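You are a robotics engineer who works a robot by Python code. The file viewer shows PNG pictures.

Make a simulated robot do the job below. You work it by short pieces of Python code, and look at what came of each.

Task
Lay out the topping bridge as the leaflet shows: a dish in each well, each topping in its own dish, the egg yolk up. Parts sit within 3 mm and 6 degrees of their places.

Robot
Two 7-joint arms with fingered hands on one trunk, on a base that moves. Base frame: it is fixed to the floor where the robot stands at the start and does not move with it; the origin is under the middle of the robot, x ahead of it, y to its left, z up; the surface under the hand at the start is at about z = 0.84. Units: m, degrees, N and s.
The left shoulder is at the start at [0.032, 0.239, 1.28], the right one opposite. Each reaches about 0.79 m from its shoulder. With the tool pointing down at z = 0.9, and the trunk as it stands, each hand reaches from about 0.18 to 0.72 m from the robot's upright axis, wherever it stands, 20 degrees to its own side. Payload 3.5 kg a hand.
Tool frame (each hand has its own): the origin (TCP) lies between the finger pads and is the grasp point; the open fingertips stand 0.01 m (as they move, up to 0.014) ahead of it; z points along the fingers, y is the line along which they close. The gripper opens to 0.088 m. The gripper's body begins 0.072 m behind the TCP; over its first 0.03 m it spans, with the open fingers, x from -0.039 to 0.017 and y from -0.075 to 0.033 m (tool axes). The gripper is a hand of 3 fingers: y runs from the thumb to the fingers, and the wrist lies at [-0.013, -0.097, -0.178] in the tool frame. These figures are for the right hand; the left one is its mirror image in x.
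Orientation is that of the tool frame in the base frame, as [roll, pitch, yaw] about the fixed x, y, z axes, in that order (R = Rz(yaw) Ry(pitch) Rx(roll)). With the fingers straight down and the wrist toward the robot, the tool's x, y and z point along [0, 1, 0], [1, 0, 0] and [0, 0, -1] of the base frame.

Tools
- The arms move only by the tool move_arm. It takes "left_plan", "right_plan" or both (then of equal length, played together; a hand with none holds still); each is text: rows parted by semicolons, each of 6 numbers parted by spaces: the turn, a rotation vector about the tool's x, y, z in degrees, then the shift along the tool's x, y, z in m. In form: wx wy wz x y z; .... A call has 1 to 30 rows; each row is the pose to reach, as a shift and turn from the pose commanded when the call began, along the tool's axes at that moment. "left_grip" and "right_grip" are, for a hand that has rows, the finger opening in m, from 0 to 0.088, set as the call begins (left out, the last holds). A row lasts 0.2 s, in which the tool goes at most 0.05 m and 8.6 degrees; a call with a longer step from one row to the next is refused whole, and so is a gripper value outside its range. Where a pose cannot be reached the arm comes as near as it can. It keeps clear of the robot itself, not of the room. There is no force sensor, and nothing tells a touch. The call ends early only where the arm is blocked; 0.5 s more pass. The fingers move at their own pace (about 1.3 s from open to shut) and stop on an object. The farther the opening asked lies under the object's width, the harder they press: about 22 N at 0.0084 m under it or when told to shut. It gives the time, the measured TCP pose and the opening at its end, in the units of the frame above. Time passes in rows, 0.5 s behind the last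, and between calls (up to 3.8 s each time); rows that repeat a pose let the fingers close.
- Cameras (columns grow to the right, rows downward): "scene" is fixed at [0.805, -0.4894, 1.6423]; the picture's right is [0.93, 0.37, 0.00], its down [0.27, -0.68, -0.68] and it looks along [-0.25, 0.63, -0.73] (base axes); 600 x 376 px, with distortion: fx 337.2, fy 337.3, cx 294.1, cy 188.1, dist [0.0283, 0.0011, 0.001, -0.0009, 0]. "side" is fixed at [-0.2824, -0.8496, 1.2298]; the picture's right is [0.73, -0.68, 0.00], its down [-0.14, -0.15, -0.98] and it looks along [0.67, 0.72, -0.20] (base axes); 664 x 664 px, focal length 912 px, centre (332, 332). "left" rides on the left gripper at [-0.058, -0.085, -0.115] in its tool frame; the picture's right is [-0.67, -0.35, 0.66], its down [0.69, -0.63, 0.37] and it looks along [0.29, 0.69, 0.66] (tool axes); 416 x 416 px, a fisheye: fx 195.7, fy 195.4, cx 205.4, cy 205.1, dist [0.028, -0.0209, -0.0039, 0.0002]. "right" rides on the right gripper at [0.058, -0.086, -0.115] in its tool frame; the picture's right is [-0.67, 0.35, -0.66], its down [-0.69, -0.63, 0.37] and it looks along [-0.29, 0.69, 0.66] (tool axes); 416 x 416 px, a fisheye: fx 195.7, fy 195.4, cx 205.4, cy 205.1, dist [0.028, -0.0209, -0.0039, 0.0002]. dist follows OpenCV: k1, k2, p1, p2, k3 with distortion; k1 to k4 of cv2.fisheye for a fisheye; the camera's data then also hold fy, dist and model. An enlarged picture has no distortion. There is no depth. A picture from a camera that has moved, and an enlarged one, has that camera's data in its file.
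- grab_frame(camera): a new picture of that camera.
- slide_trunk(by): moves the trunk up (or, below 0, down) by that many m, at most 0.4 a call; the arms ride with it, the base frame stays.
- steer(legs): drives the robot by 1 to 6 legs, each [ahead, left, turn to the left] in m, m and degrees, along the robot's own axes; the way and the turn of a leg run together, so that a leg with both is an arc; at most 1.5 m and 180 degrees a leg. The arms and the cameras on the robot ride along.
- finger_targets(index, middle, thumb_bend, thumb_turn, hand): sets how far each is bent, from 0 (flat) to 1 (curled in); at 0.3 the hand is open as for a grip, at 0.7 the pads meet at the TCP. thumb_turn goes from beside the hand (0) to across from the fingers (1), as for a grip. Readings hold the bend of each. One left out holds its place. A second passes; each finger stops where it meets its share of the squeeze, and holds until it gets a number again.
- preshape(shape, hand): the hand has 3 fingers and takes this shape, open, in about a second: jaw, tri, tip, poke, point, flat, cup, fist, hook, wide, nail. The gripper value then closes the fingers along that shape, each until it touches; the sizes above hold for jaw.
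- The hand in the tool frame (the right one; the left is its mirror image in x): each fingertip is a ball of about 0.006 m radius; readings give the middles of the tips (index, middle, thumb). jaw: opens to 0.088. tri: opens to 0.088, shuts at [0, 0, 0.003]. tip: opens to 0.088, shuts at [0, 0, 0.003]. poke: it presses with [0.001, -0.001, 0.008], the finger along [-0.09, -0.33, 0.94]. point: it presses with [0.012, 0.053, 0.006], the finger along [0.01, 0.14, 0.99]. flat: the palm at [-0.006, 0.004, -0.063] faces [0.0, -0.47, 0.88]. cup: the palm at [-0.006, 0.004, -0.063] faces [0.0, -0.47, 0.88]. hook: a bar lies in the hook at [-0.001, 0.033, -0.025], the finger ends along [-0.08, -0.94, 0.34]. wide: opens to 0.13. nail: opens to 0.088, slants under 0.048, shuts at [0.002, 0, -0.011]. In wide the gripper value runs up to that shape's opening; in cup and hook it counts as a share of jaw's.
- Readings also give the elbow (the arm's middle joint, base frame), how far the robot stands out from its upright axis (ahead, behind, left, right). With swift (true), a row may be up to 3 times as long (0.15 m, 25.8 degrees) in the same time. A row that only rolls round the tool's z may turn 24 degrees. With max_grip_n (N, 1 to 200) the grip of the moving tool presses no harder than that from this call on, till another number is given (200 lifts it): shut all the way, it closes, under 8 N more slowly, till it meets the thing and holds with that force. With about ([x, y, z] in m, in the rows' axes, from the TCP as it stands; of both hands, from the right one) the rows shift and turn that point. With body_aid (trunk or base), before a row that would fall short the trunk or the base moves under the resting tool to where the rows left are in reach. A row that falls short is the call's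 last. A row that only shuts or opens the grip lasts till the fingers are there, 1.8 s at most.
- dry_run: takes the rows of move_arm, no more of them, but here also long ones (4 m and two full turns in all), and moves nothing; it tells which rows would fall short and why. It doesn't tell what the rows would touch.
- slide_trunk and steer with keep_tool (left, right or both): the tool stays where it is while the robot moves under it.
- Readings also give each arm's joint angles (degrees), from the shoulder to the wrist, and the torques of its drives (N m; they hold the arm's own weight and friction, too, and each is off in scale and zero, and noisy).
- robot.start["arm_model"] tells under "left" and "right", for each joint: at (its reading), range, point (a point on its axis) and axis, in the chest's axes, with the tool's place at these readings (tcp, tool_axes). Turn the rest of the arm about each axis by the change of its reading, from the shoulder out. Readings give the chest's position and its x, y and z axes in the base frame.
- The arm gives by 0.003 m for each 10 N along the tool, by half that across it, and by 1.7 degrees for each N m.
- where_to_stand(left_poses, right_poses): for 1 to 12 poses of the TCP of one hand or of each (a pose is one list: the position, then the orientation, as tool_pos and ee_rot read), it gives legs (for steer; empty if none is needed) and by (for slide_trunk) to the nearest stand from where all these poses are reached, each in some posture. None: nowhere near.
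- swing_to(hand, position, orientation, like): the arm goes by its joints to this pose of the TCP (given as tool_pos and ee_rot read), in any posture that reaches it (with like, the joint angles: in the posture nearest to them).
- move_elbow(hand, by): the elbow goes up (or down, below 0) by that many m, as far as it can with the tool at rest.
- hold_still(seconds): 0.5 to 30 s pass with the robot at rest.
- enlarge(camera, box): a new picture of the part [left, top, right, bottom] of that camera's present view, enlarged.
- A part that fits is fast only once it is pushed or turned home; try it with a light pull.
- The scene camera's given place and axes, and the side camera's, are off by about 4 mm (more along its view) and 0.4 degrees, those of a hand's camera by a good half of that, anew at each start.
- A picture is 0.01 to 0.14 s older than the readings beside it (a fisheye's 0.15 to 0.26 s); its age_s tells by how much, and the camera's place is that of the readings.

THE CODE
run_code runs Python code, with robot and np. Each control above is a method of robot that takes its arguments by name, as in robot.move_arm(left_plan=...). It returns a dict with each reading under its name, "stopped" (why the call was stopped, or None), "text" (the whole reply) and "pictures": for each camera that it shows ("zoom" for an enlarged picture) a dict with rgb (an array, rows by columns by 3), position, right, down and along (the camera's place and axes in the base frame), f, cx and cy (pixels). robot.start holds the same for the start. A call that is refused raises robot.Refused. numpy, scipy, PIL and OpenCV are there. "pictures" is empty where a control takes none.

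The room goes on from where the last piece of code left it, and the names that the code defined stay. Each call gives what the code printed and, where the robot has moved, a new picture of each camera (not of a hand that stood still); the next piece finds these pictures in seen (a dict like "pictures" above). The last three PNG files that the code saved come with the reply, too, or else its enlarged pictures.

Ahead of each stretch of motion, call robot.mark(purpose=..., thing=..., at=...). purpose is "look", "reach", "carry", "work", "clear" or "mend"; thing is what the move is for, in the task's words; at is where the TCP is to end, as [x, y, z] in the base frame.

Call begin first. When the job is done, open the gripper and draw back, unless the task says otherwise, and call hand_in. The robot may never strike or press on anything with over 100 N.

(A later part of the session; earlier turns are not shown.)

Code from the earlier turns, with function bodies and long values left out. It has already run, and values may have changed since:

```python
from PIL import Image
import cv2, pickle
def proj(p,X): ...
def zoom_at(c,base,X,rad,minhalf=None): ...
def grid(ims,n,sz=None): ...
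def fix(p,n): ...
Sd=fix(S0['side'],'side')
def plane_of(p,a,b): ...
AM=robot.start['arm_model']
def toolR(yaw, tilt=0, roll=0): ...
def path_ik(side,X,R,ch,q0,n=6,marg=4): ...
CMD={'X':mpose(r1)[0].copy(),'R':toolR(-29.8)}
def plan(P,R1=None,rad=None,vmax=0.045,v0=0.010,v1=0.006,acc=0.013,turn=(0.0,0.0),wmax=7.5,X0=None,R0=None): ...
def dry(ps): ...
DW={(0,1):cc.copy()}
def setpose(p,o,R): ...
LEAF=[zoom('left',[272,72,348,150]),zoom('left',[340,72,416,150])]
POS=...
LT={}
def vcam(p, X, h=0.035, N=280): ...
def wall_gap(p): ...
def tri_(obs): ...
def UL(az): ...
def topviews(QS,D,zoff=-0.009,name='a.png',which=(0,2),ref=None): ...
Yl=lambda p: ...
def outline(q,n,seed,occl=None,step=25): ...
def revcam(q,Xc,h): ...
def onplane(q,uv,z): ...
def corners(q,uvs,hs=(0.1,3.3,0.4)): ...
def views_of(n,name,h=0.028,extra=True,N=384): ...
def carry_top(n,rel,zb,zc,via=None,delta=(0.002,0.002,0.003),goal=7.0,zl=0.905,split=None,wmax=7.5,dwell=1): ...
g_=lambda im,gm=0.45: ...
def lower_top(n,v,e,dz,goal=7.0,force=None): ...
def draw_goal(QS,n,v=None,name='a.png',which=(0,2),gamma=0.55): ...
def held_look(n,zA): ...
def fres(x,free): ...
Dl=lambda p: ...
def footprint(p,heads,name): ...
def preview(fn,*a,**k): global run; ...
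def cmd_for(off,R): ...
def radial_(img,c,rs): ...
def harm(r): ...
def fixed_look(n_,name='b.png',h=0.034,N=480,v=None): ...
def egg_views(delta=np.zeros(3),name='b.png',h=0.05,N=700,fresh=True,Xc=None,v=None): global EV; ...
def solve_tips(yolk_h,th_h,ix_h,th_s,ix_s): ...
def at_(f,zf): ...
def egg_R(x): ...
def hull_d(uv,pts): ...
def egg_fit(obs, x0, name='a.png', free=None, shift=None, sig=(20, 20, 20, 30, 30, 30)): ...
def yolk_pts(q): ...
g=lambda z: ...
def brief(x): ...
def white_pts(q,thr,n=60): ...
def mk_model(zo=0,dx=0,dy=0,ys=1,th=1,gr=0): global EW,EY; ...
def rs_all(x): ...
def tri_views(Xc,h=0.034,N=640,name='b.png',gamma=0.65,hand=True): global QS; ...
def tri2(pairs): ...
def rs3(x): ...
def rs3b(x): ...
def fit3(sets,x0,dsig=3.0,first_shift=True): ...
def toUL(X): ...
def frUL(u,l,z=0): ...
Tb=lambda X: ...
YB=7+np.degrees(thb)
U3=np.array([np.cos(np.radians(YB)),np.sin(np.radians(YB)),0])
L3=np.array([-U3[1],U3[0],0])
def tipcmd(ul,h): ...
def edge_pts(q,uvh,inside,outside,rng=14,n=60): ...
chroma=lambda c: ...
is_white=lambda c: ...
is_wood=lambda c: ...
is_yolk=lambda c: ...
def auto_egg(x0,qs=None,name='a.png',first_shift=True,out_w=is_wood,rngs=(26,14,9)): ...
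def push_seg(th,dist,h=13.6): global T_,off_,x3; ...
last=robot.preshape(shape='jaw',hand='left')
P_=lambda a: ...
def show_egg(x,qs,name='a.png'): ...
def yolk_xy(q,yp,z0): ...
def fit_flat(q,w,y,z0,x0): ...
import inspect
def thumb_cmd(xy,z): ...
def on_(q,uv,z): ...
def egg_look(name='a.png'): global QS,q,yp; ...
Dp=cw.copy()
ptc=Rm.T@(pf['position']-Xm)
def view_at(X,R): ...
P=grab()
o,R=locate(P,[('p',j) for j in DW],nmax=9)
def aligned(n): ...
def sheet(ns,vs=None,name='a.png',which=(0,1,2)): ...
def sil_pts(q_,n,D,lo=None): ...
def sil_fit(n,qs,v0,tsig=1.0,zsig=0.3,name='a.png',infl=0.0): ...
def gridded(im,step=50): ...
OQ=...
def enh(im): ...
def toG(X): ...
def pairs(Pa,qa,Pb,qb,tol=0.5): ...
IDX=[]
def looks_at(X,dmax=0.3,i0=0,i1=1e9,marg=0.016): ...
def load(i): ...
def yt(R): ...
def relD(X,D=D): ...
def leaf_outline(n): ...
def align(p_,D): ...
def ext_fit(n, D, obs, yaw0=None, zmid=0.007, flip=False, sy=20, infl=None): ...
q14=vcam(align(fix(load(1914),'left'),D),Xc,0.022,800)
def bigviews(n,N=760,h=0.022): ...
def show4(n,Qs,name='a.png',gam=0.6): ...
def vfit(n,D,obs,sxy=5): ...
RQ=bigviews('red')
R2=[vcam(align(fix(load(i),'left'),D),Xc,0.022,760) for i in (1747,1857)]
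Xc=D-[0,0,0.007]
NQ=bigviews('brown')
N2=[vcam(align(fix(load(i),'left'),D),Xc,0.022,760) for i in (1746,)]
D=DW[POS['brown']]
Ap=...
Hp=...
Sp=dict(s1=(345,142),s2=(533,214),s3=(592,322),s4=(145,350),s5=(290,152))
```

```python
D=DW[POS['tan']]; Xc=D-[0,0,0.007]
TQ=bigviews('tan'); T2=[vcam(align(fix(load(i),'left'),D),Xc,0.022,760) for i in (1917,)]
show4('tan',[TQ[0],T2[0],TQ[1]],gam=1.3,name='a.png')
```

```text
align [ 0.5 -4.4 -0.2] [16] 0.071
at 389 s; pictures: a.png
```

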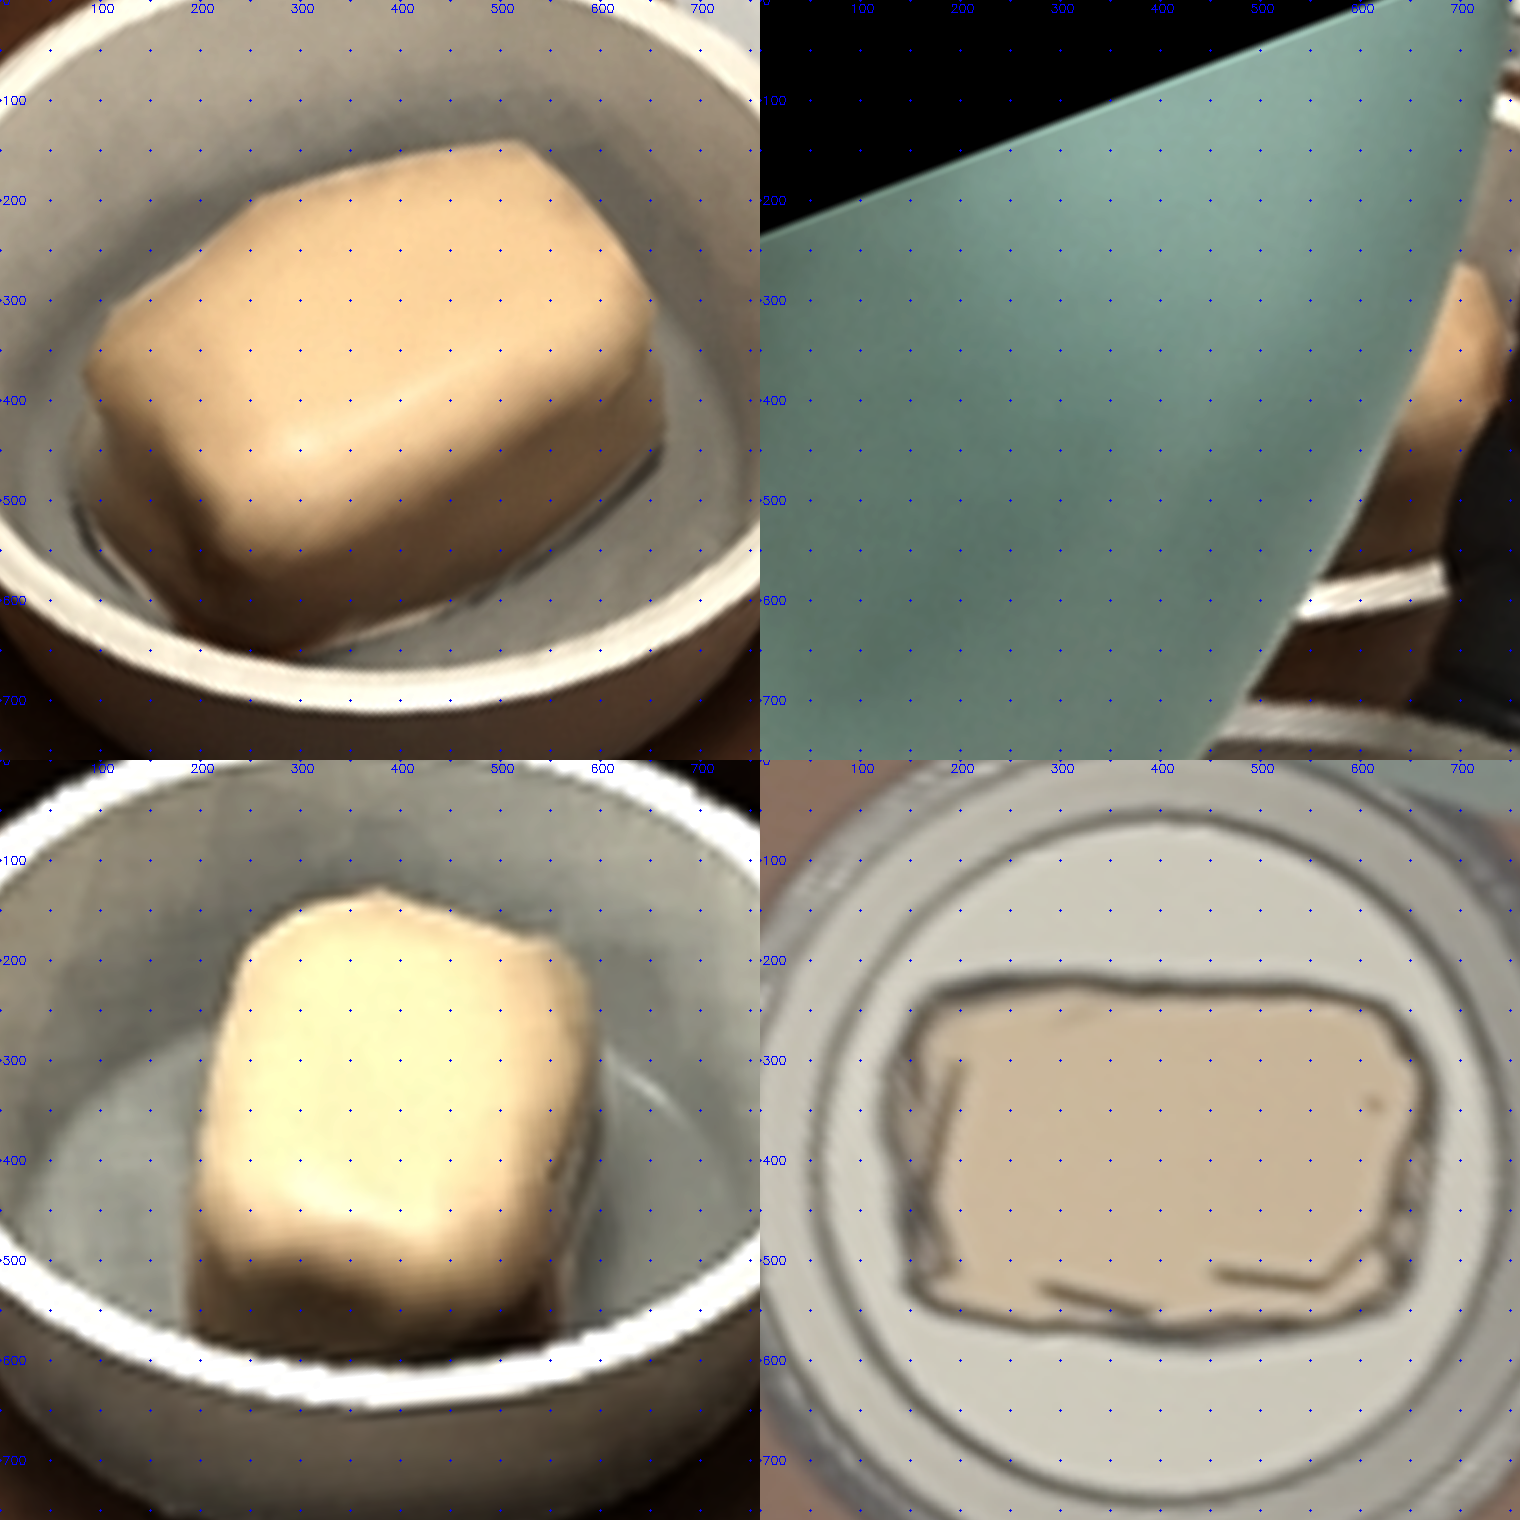

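```python
def over(q_,n,x=(0,0,0),zs=(1.5,),flip=False,gam=0.8):
    D_=DW[POS[n]]; Lo=leaf_outline(n)*(-1 if flip else 1); Lo=Lo*(1-0.6/np.linalg.norm(Lo,axis=1))[:,None]; a=np.radians(YB+x[2]); Q_=Lo@np.array([[np.cos(a),np.sin(a)],[-np.sin(a),np.cos(a)]])+x[:2]
    im=g_(q_['rgb'],gam).copy()
    for z,col in zip(zs,((0,255,255),(255,0,255))):
        cv2.polylines(im,[proj(q_,np.c_[Q_*1e-3+D_[:2],np.full(len(Q_),D_[2]-0.0153+z*1e-3)]).round().astype(np.int32)],True,col,1)
    return im
Image.fromarray(grid([over(TQ[0],'tan',(0,0,0),(2,11)),over(TQ[1],'tan',(0,0,0),(2,11)),over(N2[0],'brown',(-1.3,0,-7),(2,10),True),over(NQ[0],'brown',(-1.3,0,-7),(2,10),True)],2)).save('a.png')
D=DW[POS['tan']]
ext_fit('tan',D,[(TQ[0],(78,490),-1),(TQ[0],(666,435),1),(TQ[1],(185,570),-1),(TQ[1],(592,290),1)],infl=0.6,sy=10)
```

```text
tan xy [ 0.32 -0.08] |d| 0.33 dyaw 1.5 line 0.58 res [-0.03 -0.04  0.02  0.02] sd [0.34 0.36 3.02 0.2 ]
at 389 s; pictures: a.png
```

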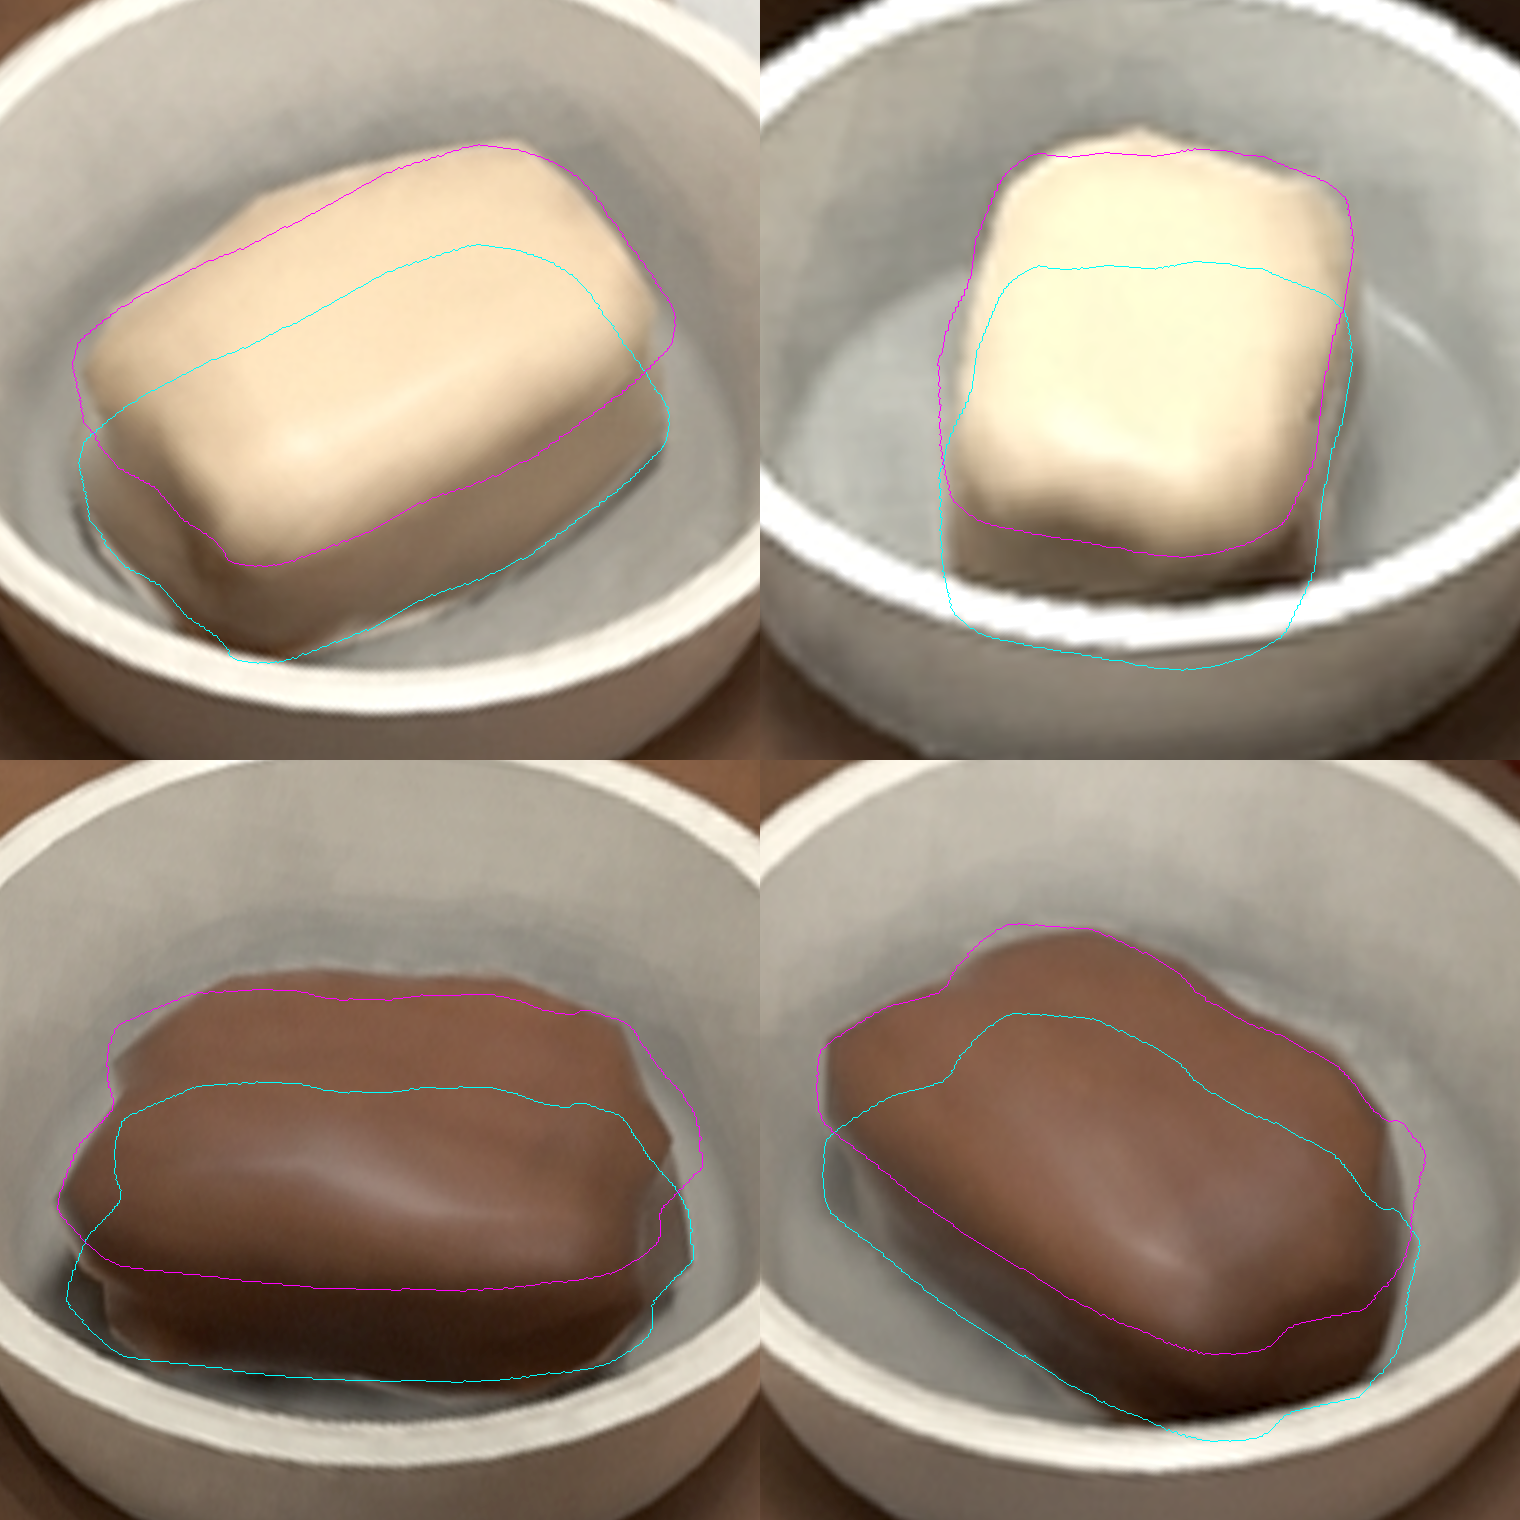

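```python
print(LEAF if not isinstance(LEAF,np.ndarray) or LEAF.size<40 else LEAF.shape)
Db=DW[(3,1)]
def rollpath(X0,y0,X1,y1,n):
    return [(X0+(X1-X0)*f,toolR(y0+(y1-y0)*f)) for f in np.linspace(0,1,n+1)[1:]]
for y1 in (100,130,144,158):
    ps=rollpath(CMD['X'],-29,Db+[0,0,0.06],y1,24)+[(Db+[0,0,0.03],toolR(y1)),(Db-[0,0,0.003],toolR(y1))]
    print(y1,dry(ps)[:500])
```

```text
[{'position': array([0.5764, 0.3482, 1.0372]), 'right': array([ 0.3109, -0.6872, -0.6565]), 'down': array([-0.9295, -0.0755, -0.361 ]), 'along': array([ 0.1984,  0.7225, -0.6623]), 'f': 547.5, 'cx': -198.7, 'cy': 577.3, 'age_s': 0.196, 'rgb': array([[[228, 222, 208],
        [229, 223, 209],
        [229, 221, 209],
        ...,
        [ 94,  63,  48],
        [ 92,  61,  46],
        [ 95,  62,  48]],

       [[228, 222, 208],
        [228, 222, 208],
        [230, 222, 210],
        ...,
        [ 93,  62,  47],
        [ 94,  62,  47],
        [ 94,  63,  47]],

       [[229, 223, 209],
        [228, 221, 208],
        [230, 223, 210],
        ...,
        [ 93,  62,  47],
        [ 93,  63,  47],
        [ 93,  63,  47]],

       ...,

       [[190, 183, 171],
        [191, 183, 172],
        [192, 184, 172],
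        ...,
        [192, 184, 171],
        [193, 184, 172],
        [191, 182, 170]],

       [[193, 185, 173],
        [194, 186, 174],
        [193, 185, 173],
        ...,
        [190, 182, 170],
        [190, 182, 170],
        [188, 180, 168]],

       [[198, 189, 177],
        [197, 188, 176],
        [195, 186, 175],
        ...,
        [188, 180, 169],
        [189, 181, 170],
        [188, 180, 169]]], shape=(416, 416, 3), dtype=uint8)}, {'position': array([0.5764, 0.3482, 1.0372]), 'right': array([ 0.3109, -0.6872, -0.6565]), 'down': array([-0.9295, -0.0755, -0.361 ]), 'along': array([ 0.1984,  0.7225, -0.6623]), 'f': 231.0, 'cx': -79.7, 'cy': 495.4, 'age_s': 0.196, 'rgb': array([[[232, 225, 211],
        [232, 225, 211],
        [234, 226, 212],
        ...,
        [247, 240, 227],
        [248, 240, 228],
        [248, 240, 227]],

       [[232, 225, 211],
        [233, 226, 211],
        [232, 225, 210],
        ...,
        [247, 240, 227],
        [247, 240, 227],
        [247, 240, 226]],

       [[234, 228, 212],
        [234, 226, 211],
        [234, 226, 211],
        ...,
        [248, 241, 228],
        [249, 241, 228],
        [246, 239, 225]],

       ...,

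       [[201, 190, 178],
        [202, 192, 179],
        [201, 191, 178],
        ...,
        [225, 224, 215],
        [223, 221, 212],
        [219, 219, 209]],

       [[200, 190, 177],
        [202, 192, 179],
        [201, 192, 179],
        ...,
        [225, 224, 214],
        [223, 222, 212],
        [223, 222, 212]],

       [[202, 193, 179],
        [203, 194, 181],
        [203, 195, 182],
        ...,
        [225, 224, 214],
        [223, 222, 213],
        [223, 223, 213]]], shape=(416, 416, 3), dtype=uint8)}]
100 every row is in reach
130 every row is in reach
144 every row is in reach
158 left hand would fall short: row 24, 25, 26 (row 24: joint 6 at its end (1 is at the shoulder); short by 0.004 m and 97.0 degrees; another posture of the arm reaches the last pose; with body_aid the robot looks for a place from which the rows are in reach)
left fingertips at the last pose, as now bent (base frame): [[0.536, 0.551, 0.893], [0.531, 0.537, 0.893], [0.608, 0.517, 0.894]]
at 389 s; pictures: scene, side
```

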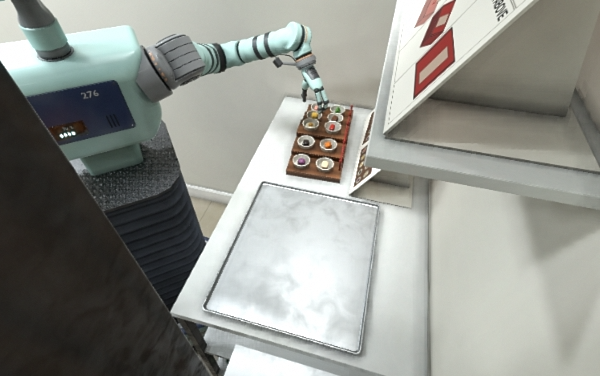

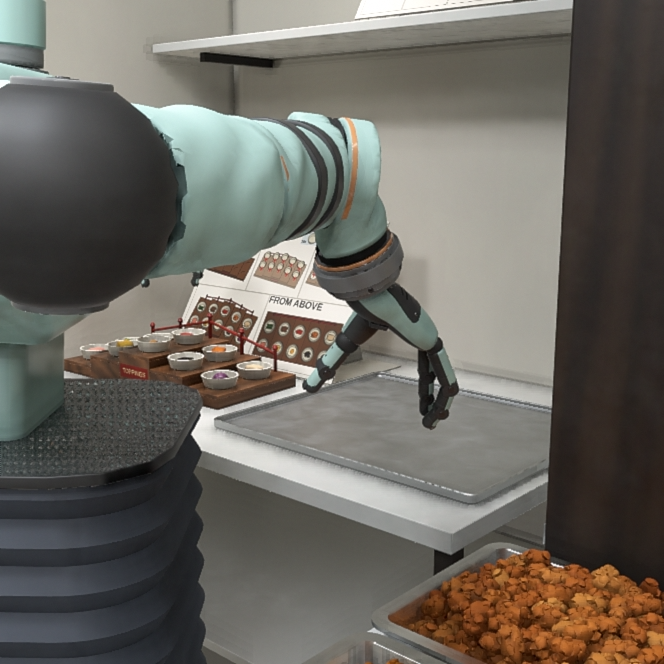

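```python
D=DW[(1,1)]; Xr=D+0.052*np.r_[U3[:2],0]+[0,0,0.015]
LQ=[vcam(setpose(zoom_at('left',P,Xr,0.075),o,R),Xr,0.06,700),None,vcam(fix(zoom_at('side',Sd,Xr,0.07),'side'),Xr,0.06,700)]
pg=tri2([(LQ[0],(190,68)),(LQ[2],(632,268))]); pp=tri2([(LQ[0],(192,248)),(LQ[2],(562,452))]); print(pg,pp)
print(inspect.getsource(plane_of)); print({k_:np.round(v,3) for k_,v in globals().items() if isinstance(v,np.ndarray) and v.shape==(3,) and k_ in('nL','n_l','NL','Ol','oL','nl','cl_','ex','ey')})
ch=(np.array(last['chest position']),np.array(last['chest axes']).T)
print([AM['left'].get('range')] , [j['range'] for j in robot.start['arm_model']['left']['joints']] if 'joints' in robot.start['arm_model']['left'] else robot.start['arm_model']['left'].keys())
q0=np.array(last['left_joint angles'])
for y,z in [(-29,0.12),(20,0.1),(60,0.08),(100,0.06),(130,0.05),(144,0.05),(144,-0.003),(150,-0.003),(144,0.045),(100,0.045),(50,0.045),(0,0.045),(-28,0.045),(-28,-0.003)]:
    q0,e,p=path_ik('left',Db+[0,0,z],toolR(y),ch,q0,n=8); print(y,z,np.round(q0),np.round(e,4) if np.ndim(e)==0 else np.round(e,3),'elbow',p[3].round(3),'wrist',p[5].round(3),'cam',(Db+[0,0,z]+toolR(y)@ptc).round(3),wall_gap(p))
```

```text
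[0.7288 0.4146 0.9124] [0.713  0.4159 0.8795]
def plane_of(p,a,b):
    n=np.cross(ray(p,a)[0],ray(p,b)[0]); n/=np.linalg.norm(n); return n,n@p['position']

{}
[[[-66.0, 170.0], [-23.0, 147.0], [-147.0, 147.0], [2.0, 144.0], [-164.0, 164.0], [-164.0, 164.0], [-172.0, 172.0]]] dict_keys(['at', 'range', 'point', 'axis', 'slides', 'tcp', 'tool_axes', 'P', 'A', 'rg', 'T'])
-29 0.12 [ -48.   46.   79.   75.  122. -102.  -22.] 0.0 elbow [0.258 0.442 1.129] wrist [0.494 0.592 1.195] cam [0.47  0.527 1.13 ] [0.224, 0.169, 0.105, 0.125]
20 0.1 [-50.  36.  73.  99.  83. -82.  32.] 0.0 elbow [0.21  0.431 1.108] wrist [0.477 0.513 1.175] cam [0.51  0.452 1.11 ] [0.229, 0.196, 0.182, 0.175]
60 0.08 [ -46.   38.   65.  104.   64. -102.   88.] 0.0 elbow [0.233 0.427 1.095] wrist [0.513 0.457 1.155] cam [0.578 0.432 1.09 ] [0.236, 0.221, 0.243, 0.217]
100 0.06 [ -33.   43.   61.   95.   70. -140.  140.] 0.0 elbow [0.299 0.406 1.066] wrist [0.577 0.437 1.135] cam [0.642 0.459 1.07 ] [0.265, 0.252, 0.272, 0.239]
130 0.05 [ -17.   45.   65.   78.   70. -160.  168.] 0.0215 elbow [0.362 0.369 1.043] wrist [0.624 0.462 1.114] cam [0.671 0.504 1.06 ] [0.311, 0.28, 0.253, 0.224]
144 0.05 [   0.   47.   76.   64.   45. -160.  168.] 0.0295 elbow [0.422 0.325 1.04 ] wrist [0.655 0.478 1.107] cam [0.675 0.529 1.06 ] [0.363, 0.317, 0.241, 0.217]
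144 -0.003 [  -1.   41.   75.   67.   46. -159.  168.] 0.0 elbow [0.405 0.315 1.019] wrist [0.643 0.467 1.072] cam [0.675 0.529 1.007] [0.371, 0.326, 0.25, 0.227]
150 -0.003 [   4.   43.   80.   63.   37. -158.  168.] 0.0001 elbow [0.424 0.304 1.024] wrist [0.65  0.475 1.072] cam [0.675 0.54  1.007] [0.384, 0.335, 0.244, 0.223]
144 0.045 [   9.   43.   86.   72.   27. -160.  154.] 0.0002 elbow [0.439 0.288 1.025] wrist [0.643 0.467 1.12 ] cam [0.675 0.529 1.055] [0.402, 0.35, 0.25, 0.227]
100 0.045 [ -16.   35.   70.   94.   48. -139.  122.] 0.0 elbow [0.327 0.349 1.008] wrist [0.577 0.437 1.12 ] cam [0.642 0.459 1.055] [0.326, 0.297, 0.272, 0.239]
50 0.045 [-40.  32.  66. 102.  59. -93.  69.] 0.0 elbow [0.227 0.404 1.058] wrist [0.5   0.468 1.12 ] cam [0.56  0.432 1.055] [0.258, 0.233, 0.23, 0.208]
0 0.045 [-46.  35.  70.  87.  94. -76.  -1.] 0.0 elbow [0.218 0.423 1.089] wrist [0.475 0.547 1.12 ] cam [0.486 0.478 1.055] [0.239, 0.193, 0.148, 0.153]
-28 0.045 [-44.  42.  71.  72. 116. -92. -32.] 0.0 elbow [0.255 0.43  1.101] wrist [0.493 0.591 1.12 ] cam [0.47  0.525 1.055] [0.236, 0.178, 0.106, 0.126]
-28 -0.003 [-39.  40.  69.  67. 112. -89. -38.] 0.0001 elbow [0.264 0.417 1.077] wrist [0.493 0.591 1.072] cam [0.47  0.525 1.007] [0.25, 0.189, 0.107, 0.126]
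at 389 s; pictures: 2032_zoom.png, 2033_zoom.png
```

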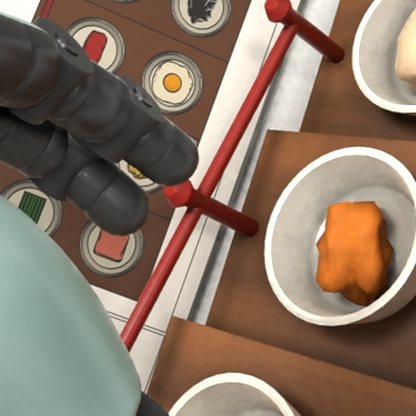

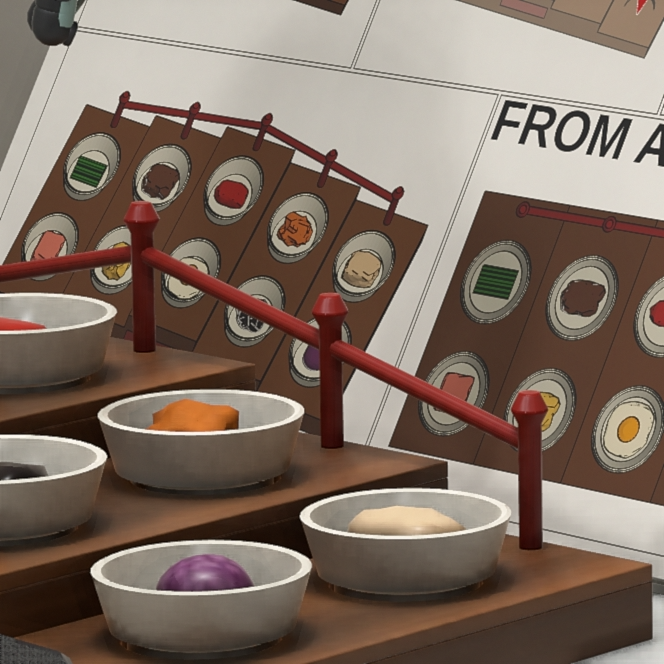

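```python
for j in IDX:
    if 1875<=j['i']<=1910 or 1950<=j['i']<=1963:
        W_,H_=Image.open(j['file']).size
        print(j['i'],j['position'].round(2),round(j['f']),W_,H_, np.round(proj(j,Dp[None])[0]) if j['i']<1911 else np.round(proj(j,DW[(0,0)][None])[0]))
```

```text
1875 [-0.28 -0.85  1.23] 5408 664 664 [329. 315.]
1876 [ 0.8  -0.49  1.64] 1986 600 377 [295. 181.]
1881 [0.45 0.08 0.98] 509 416 416 [165. 172.]
1882 [-0.28 -0.85  1.23] 5408 664 664 [332. 315.]
1883 [ 0.8  -0.49  1.64] 1986 600 377 [300. 181.]
1885 [ 0.8  -0.49  1.64] 2006 600 377 [ 75. 452.]
1886 [ 0.8  -0.49  1.64] 2006 600 377 [ -2. 772.]
1887 [ 0.8  -0.49  1.64] 1991 600 377 [112. 782.]
1888 [ 0.8  -0.49  1.64] 2006 600 377 [ 10. 725.]
1889 [ 0.8  -0.49  1.64] 2004 600 377 [134. 742.]
1890 [ 0.8  -0.49  1.64] 1986 600 377 [ 30. 669.]
1891 [ 0.8  -0.49  1.64] 1989 600 377 [159. 688.]
1892 [ 0.8  -0.49  1.64] 1986 600 377 [ 53. 563.]
1893 [ 0.8  -0.49  1.64] 1986 600 377 [183. 581.]
1894 [ 0.8  -0.49  1.64] 2006 600 377 [ -2. 766.]
1895 [ 0.8  -0.49  1.64] 2006 600 377 [ 10. 719.]
1896 [ 0.8  -0.49  1.64] 1989 600 377 [ 30. 664.]
1897 [ 0.8  -0.49  1.64] 2006 600 377 [ 51. 558.]
1898 [ 0.8  -0.49  1.64] 1986 600 377 [ 77. 440.]
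1899 [ 0.8  -0.49  1.64] 1989 600 377 [112. 776.]
1900 [ 0.8  -0.49  1.64] 1989 600 377 [135. 729.]
1901 [ 0.8  -0.49  1.64] 1986 600 377 [159. 681.]
1902 [ 0.8  -0.49  1.64] 1986 600 377 [183. 575.]
1905 [0.45 0.08 0.98] 503 416 416 [141. 199.]
1906 [-0.28 -0.85  1.23] 5408 664 664 [320. 321.]
1907 [ 0.8  -0.49  1.64] 1986 600 377 [312. 187.]
1950 [ 0.8  -0.49  1.64] 1984 600 377 [309. 181.]
1951 [-0.28 -0.85  1.23] 5408 664 664 [327. 271.]
1954 [ 0.8  -0.49  1.64] 1984 600 377 [309. 193.]
1955 [-0.28 -0.85  1.23] 5408 664 664 [333. 319.]
1956 [ 0.8  -0.49  1.64] 1984 600 377 [297. 181.]
1957 [-0.28 -0.85  1.23] 5408 664 664 [333. 310.]
1958 [ 0.8  -0.49  1.64] 2004 600 377 [297. 178.]
1960 [-0.28 -0.85  1.23] 6057 664 664 [-179.  549.]
at 389 s; pictures: none, as the robot has not moved
```

```python
Xc=Dp+[0.012,-0.008,0.018]
FQ=[vcam(fix(load(i),c),Xc,0.062,780) for i,c in ((1882,'side'),(1883,'scene'),(1906,'side'),(1907,'scene'))]
Image.fromarray(grid([gridded(g_(q_['rgb'],0.6)) for q_ in FQ],2)).save('a.png')
```

```text
at 389 s; pictures: a.png
```

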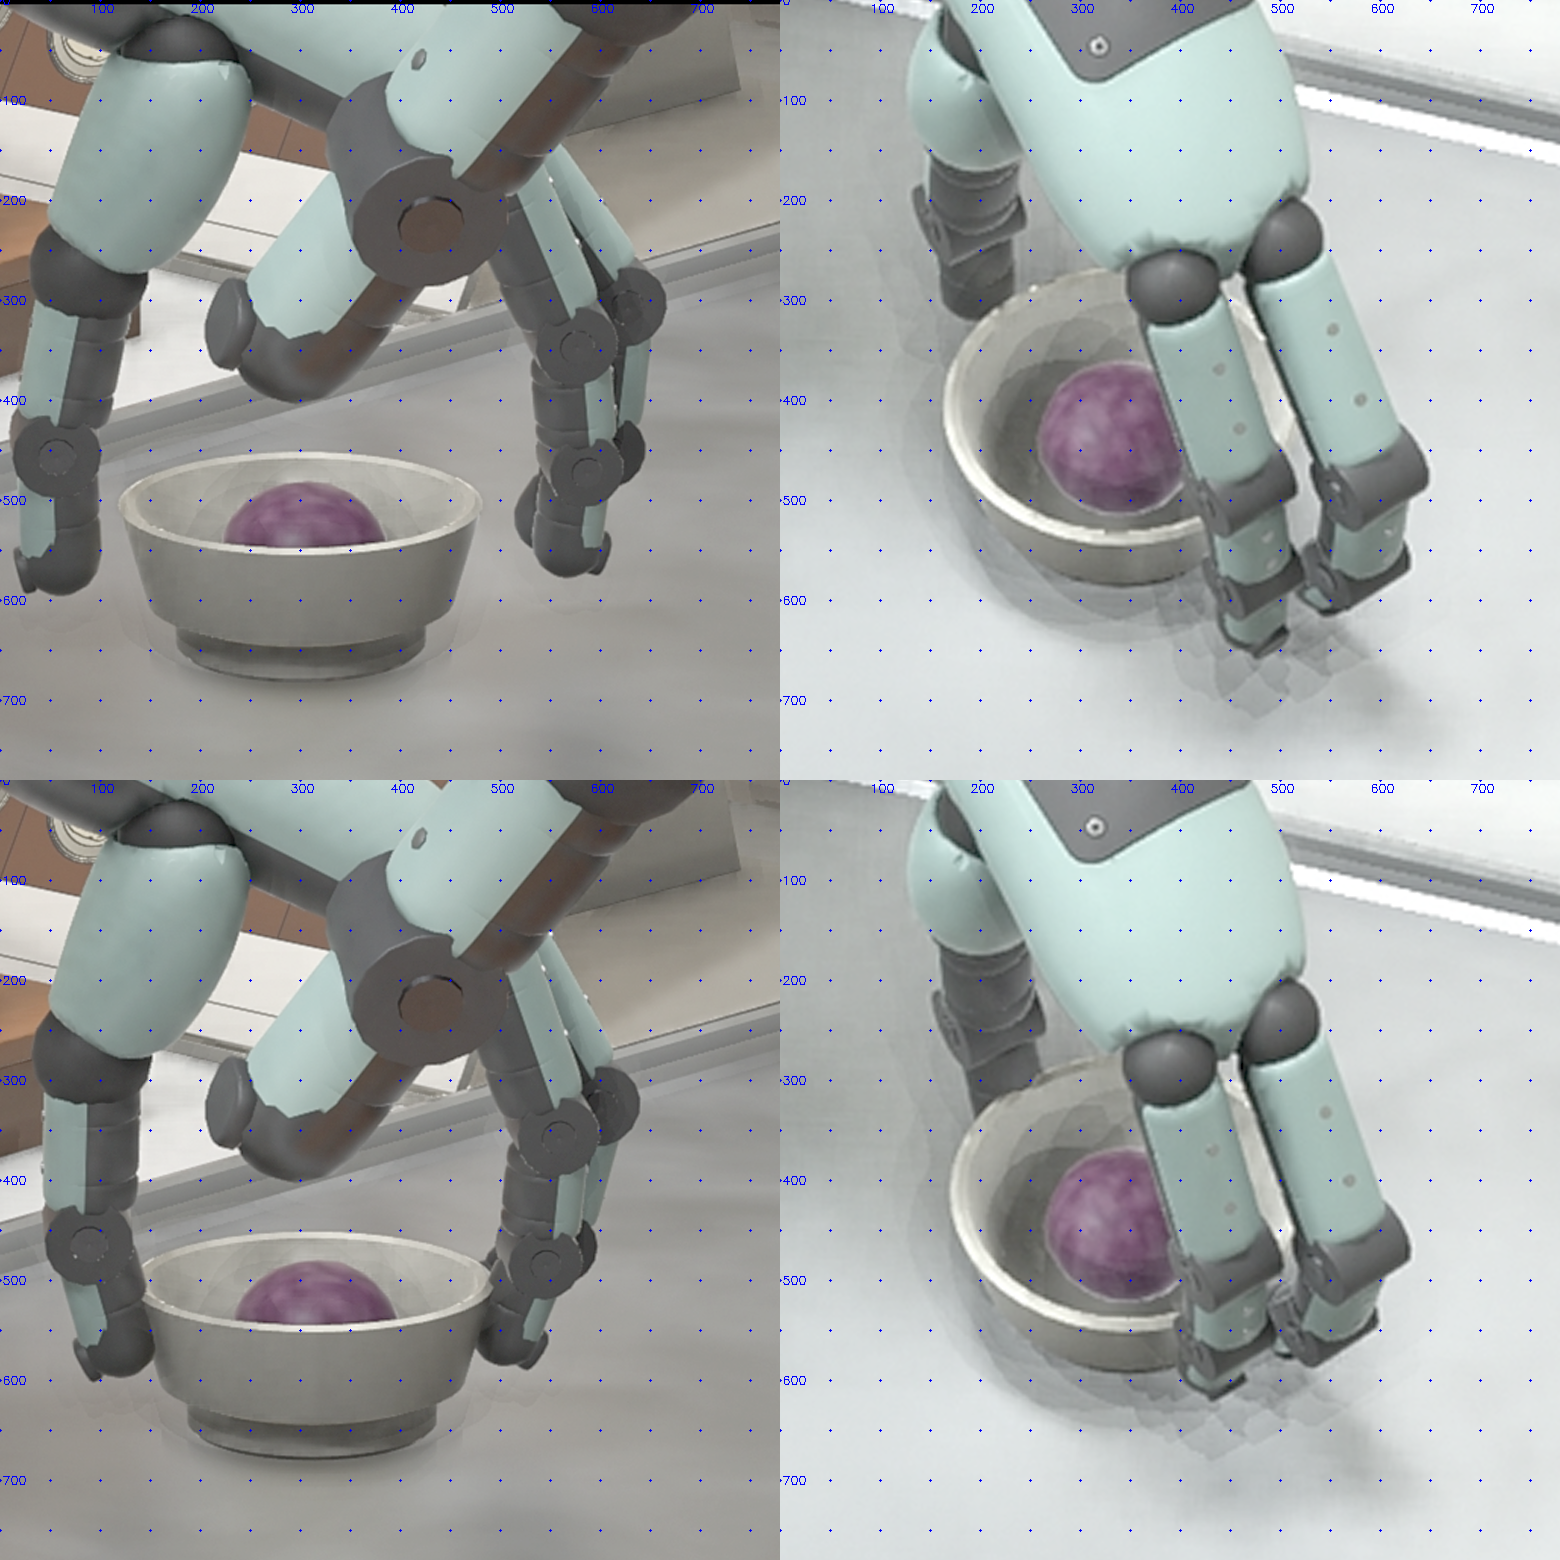

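```python
Rt=toolR(-30); 
HO=dict(iP=((578,347),(428,507)),iD=((585,473),(436,583)),mP=((627,305),(553,495)),mD=((608,452),(542,575)),t=((57,455),(152,225)),ti=((566,545),(474,618)))
HC=dict(iP=((558,357),(411,490)),iD=((545,485),(408,557)),mP=((600,325),(535,478)),mD=((562,468),(512,555)),t=((89,465),(172,247)))
Dc=np.array([0.5532,0.0936,0.8669])
KO={k_:(Rt.T@(tri2([(FQ[0],a),(FQ[1],b)])-Dc)*1e3).round(1) for k_,(a,b) in HO.items()}
KC={k_:(Rt.T@(tri2([(FQ[2],a),(FQ[3],b)])-Dc)*1e3).round(1) for k_,(a,b) in HC.items()}
print(KO); print(KC)
```

```text
{'iP': array([-14.7,  40.2, -26.8]), 'iD': array([-13.5,  41.2,  -6.2]), 'mP': array([  0.8,  51.8, -29.1]), 'mD': array([ 1.6, 48.8, -4.9]), 't': array([ -8.3, -42.4, -12.4]), 'ti': array([-5.5, 40.6,  8.4])}
{'iP': array([-14.8,  36.3, -25.9]), 'iD': array([-13.7,  34.2,  -5. ]), 'mP': array([  1.4,  46.8, -26.5]), 'mD': array([ 1.5, 41.3, -2.6]), 't': array([ -7.8, -37.5, -10.6])}
at 389 s; pictures: none, as the robot has not moved
```

```python
D=DW[POS['orange']]
VO=np.array([(4.9,15.8,13.3),(-11.7,15.3,9.3),(-1.3,18,12.7),(1.5,18.5,12.3),(11.8,4.0,9.7),(-9.9,-8.1,7.1),(6.6,-8.2,15.9),(-15.3,10.5,6.4)])
im=cv2.resize(g_(LT['orange'],0.6),(800,800),interpolation=cv2.INTER_CUBIC)
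def plot_on(im,V_,x,col):
    a=np.radians(-x[2]); Q_=(V_[:,:2]-x[:2])@np.array([[np.cos(a),np.sin(a)],[-np.sin(a),np.cos(a)]])
    for p_ in Q_: cv2.circle(im,(int(400-p_[1]/0.0625),int(400-p_[0]/0.0625)),4,col,-1)
plot_on(im,VO,np.array([-1.3,1.7,14]),(255,0,255))
xb=np.array([-1.3*0.99-1.7*0.142,-1.3*0.142+1.7*0.99,14])
Image.fromarray(grid([over(OQ[0],'orange',xb,(2,10)),over(OQ[1],'orange',xb,(2,10)),over(q14,'orange',xb,(2,10)),im],2)).save('a.png')
obs=[(OQ[0],(98,385),-1),(OQ[0],(692,395),1),(OQ[1],(155,312),-1),(OQ[1],(632,385),1),(q14,(96,435),-1),(q14,(691,505),1)]
x=ext_fit('orange',D,obs,yaw0=YB+14,sy=2,infl=0.6)
```

```text
orange xy [-1.17  1.97] |d| 2.29 dyaw 2.8 line 0.67 res [-0.22  0.12 -0.26 -0.02  0.39  0.05] sd [0.17 0.14 1.47 0.1 ]
at 389 s; pictures: a.png
```

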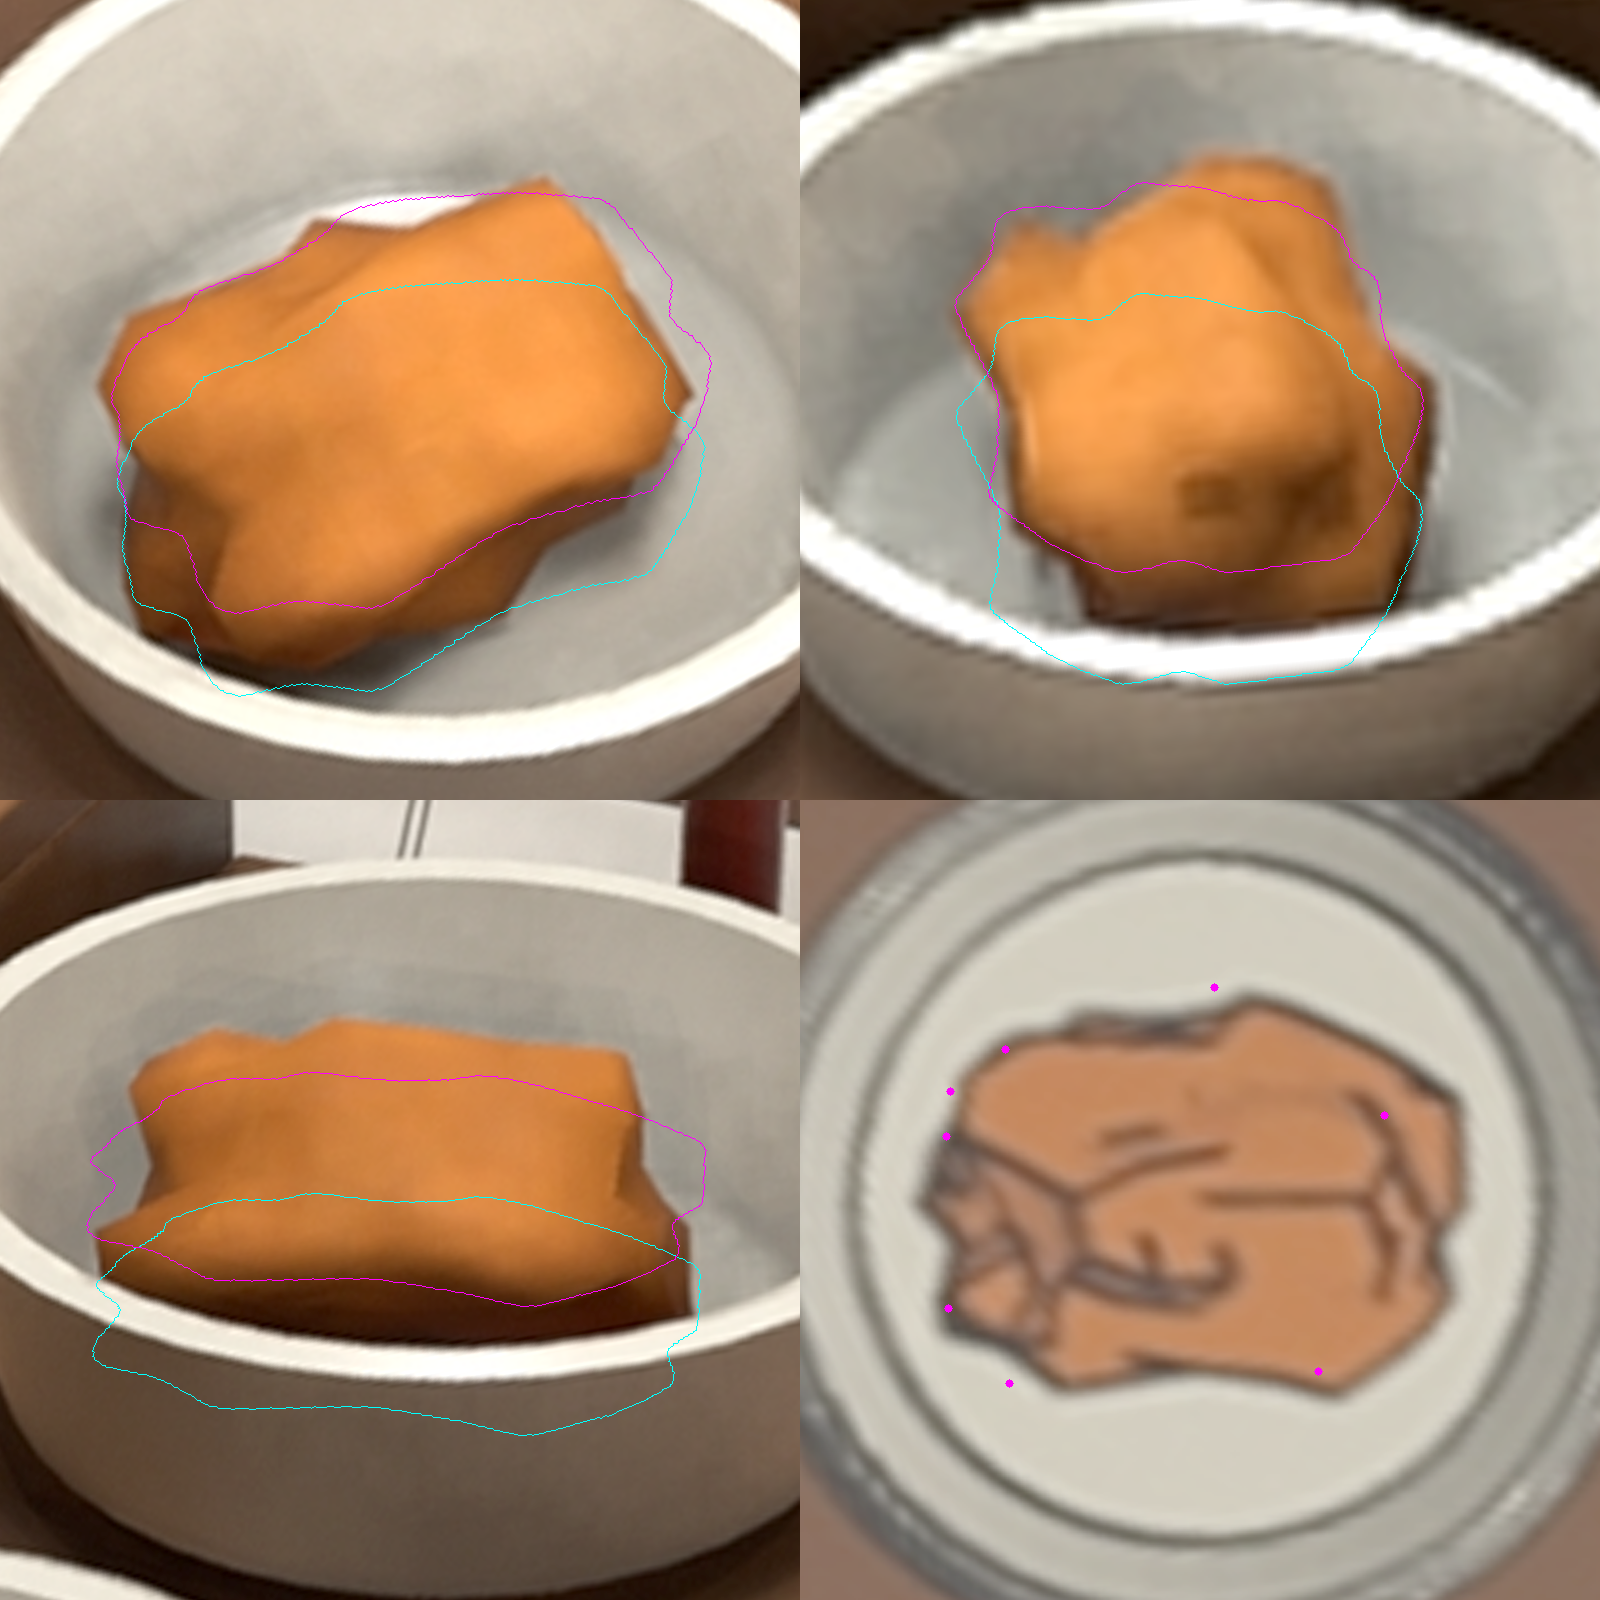

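```python
Uv=np.r_[U3[:2],0]; Lv=np.r_[L3[:2],0]; Zv=np.array([0,0,1.])
def at_dish(k,u,l,z): return DW[k]+(u*Uv+l*Lv+z*Zv)*1e-3
def thumb_to(T,R): return T+[0.0005,0.0006,0.001]-R@np.array(last['left_fingertips'][2])
Rn=toolR(-80,5); print(last['left_fingertips'])
Xh=thumb_to(at_dish((2,1),-16.0,4.6,4.0),Rn); X0=CMD['X']
ps=plan([Xh+[0,0,0.04],Xh],Rn,rad=[0.022],turn=(0,0.025),v0=0.008,v1=0.003)
for X,R_ in ps: print(X.round(4),yt(R_), [relD(X+R_@np.array(t),DW[(2,1)]) for t in last['left_fingertips'][1:]])
print(dry(ps))
q0,e,p=path_ik('left',Xh,Rn,ch,np.array(last['left_joint angles']),n=8); print(q0.round(),e,p[3],p[5],wall_gap(p))
```

```text
[[-0.0044, 0.039, 0.0026], [0.0102, 0.0386, 0.0034], [0.0009, -0.04, 0.0018]]
[0.5287 0.4119 1.007 ] (-34.0, 0.0) [array([-26.1, -56.3,  89. ]), array([-90.8, -10.7,  90.1])]
[0.5372 0.4138 0.9992] (-41.0, 1.0) [array([-19.8, -59.8,  81.6]), array([-78.7,  -6.9,  81.8])]
[0.5444 0.4154 0.9926] (-47.0, 2.0) [array([-15.2, -63. ,  75.4]), array([-67.5,  -3.5,  74.7])]
[0.5512 0.4169 0.9864] (-54.0, 2.0) [array([-11.6, -65.8,  69.7]), array([-56.5,  -0.7,  68. ])]
[0.5579 0.4184 0.9802] (-61.0, 3.0) [array([ -8.3, -68.3,  63.9]), array([-45.3,   1.6,  61.3])]
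[0.5645 0.4199 0.9731] (-67.0, 4.0) [array([ -5.6, -70.3,  57.3]), array([-34.1,   3.4,  53.8])]
[0.5702 0.4211 0.9635] (-74.0, 4.0) [array([ -3.9, -71.9,  48.2]), array([-23.6,   4.6,  43.7])]
[0.5742 0.422  0.9475] (-80.0, 5.0) [array([ -3.8, -73. ,  32.6]), array([-15.6,   5.1,  27.3])]
[0.5743 0.422  0.9321] (-80.0, 5.0) [array([ -3.6, -73. ,  17.2]), array([-15.4,   5.1,  11.9])]
[0.5743 0.422  0.9251] (-80.0, 5.0) [array([ -3.6, -73. ,  10.3]), array([-15.4,   5.1,   5. ])]
every row is in reach
[ -35.   47.   61.   71.  141. -123.  -51.] 2.0667653156160827e-05 [0.3048 0.4182 1.0879] [0.5675 0.5345 1.0938] [0.254, 0.212, 0.173, 0.21]
at 389 s; pictures: scene, side
```

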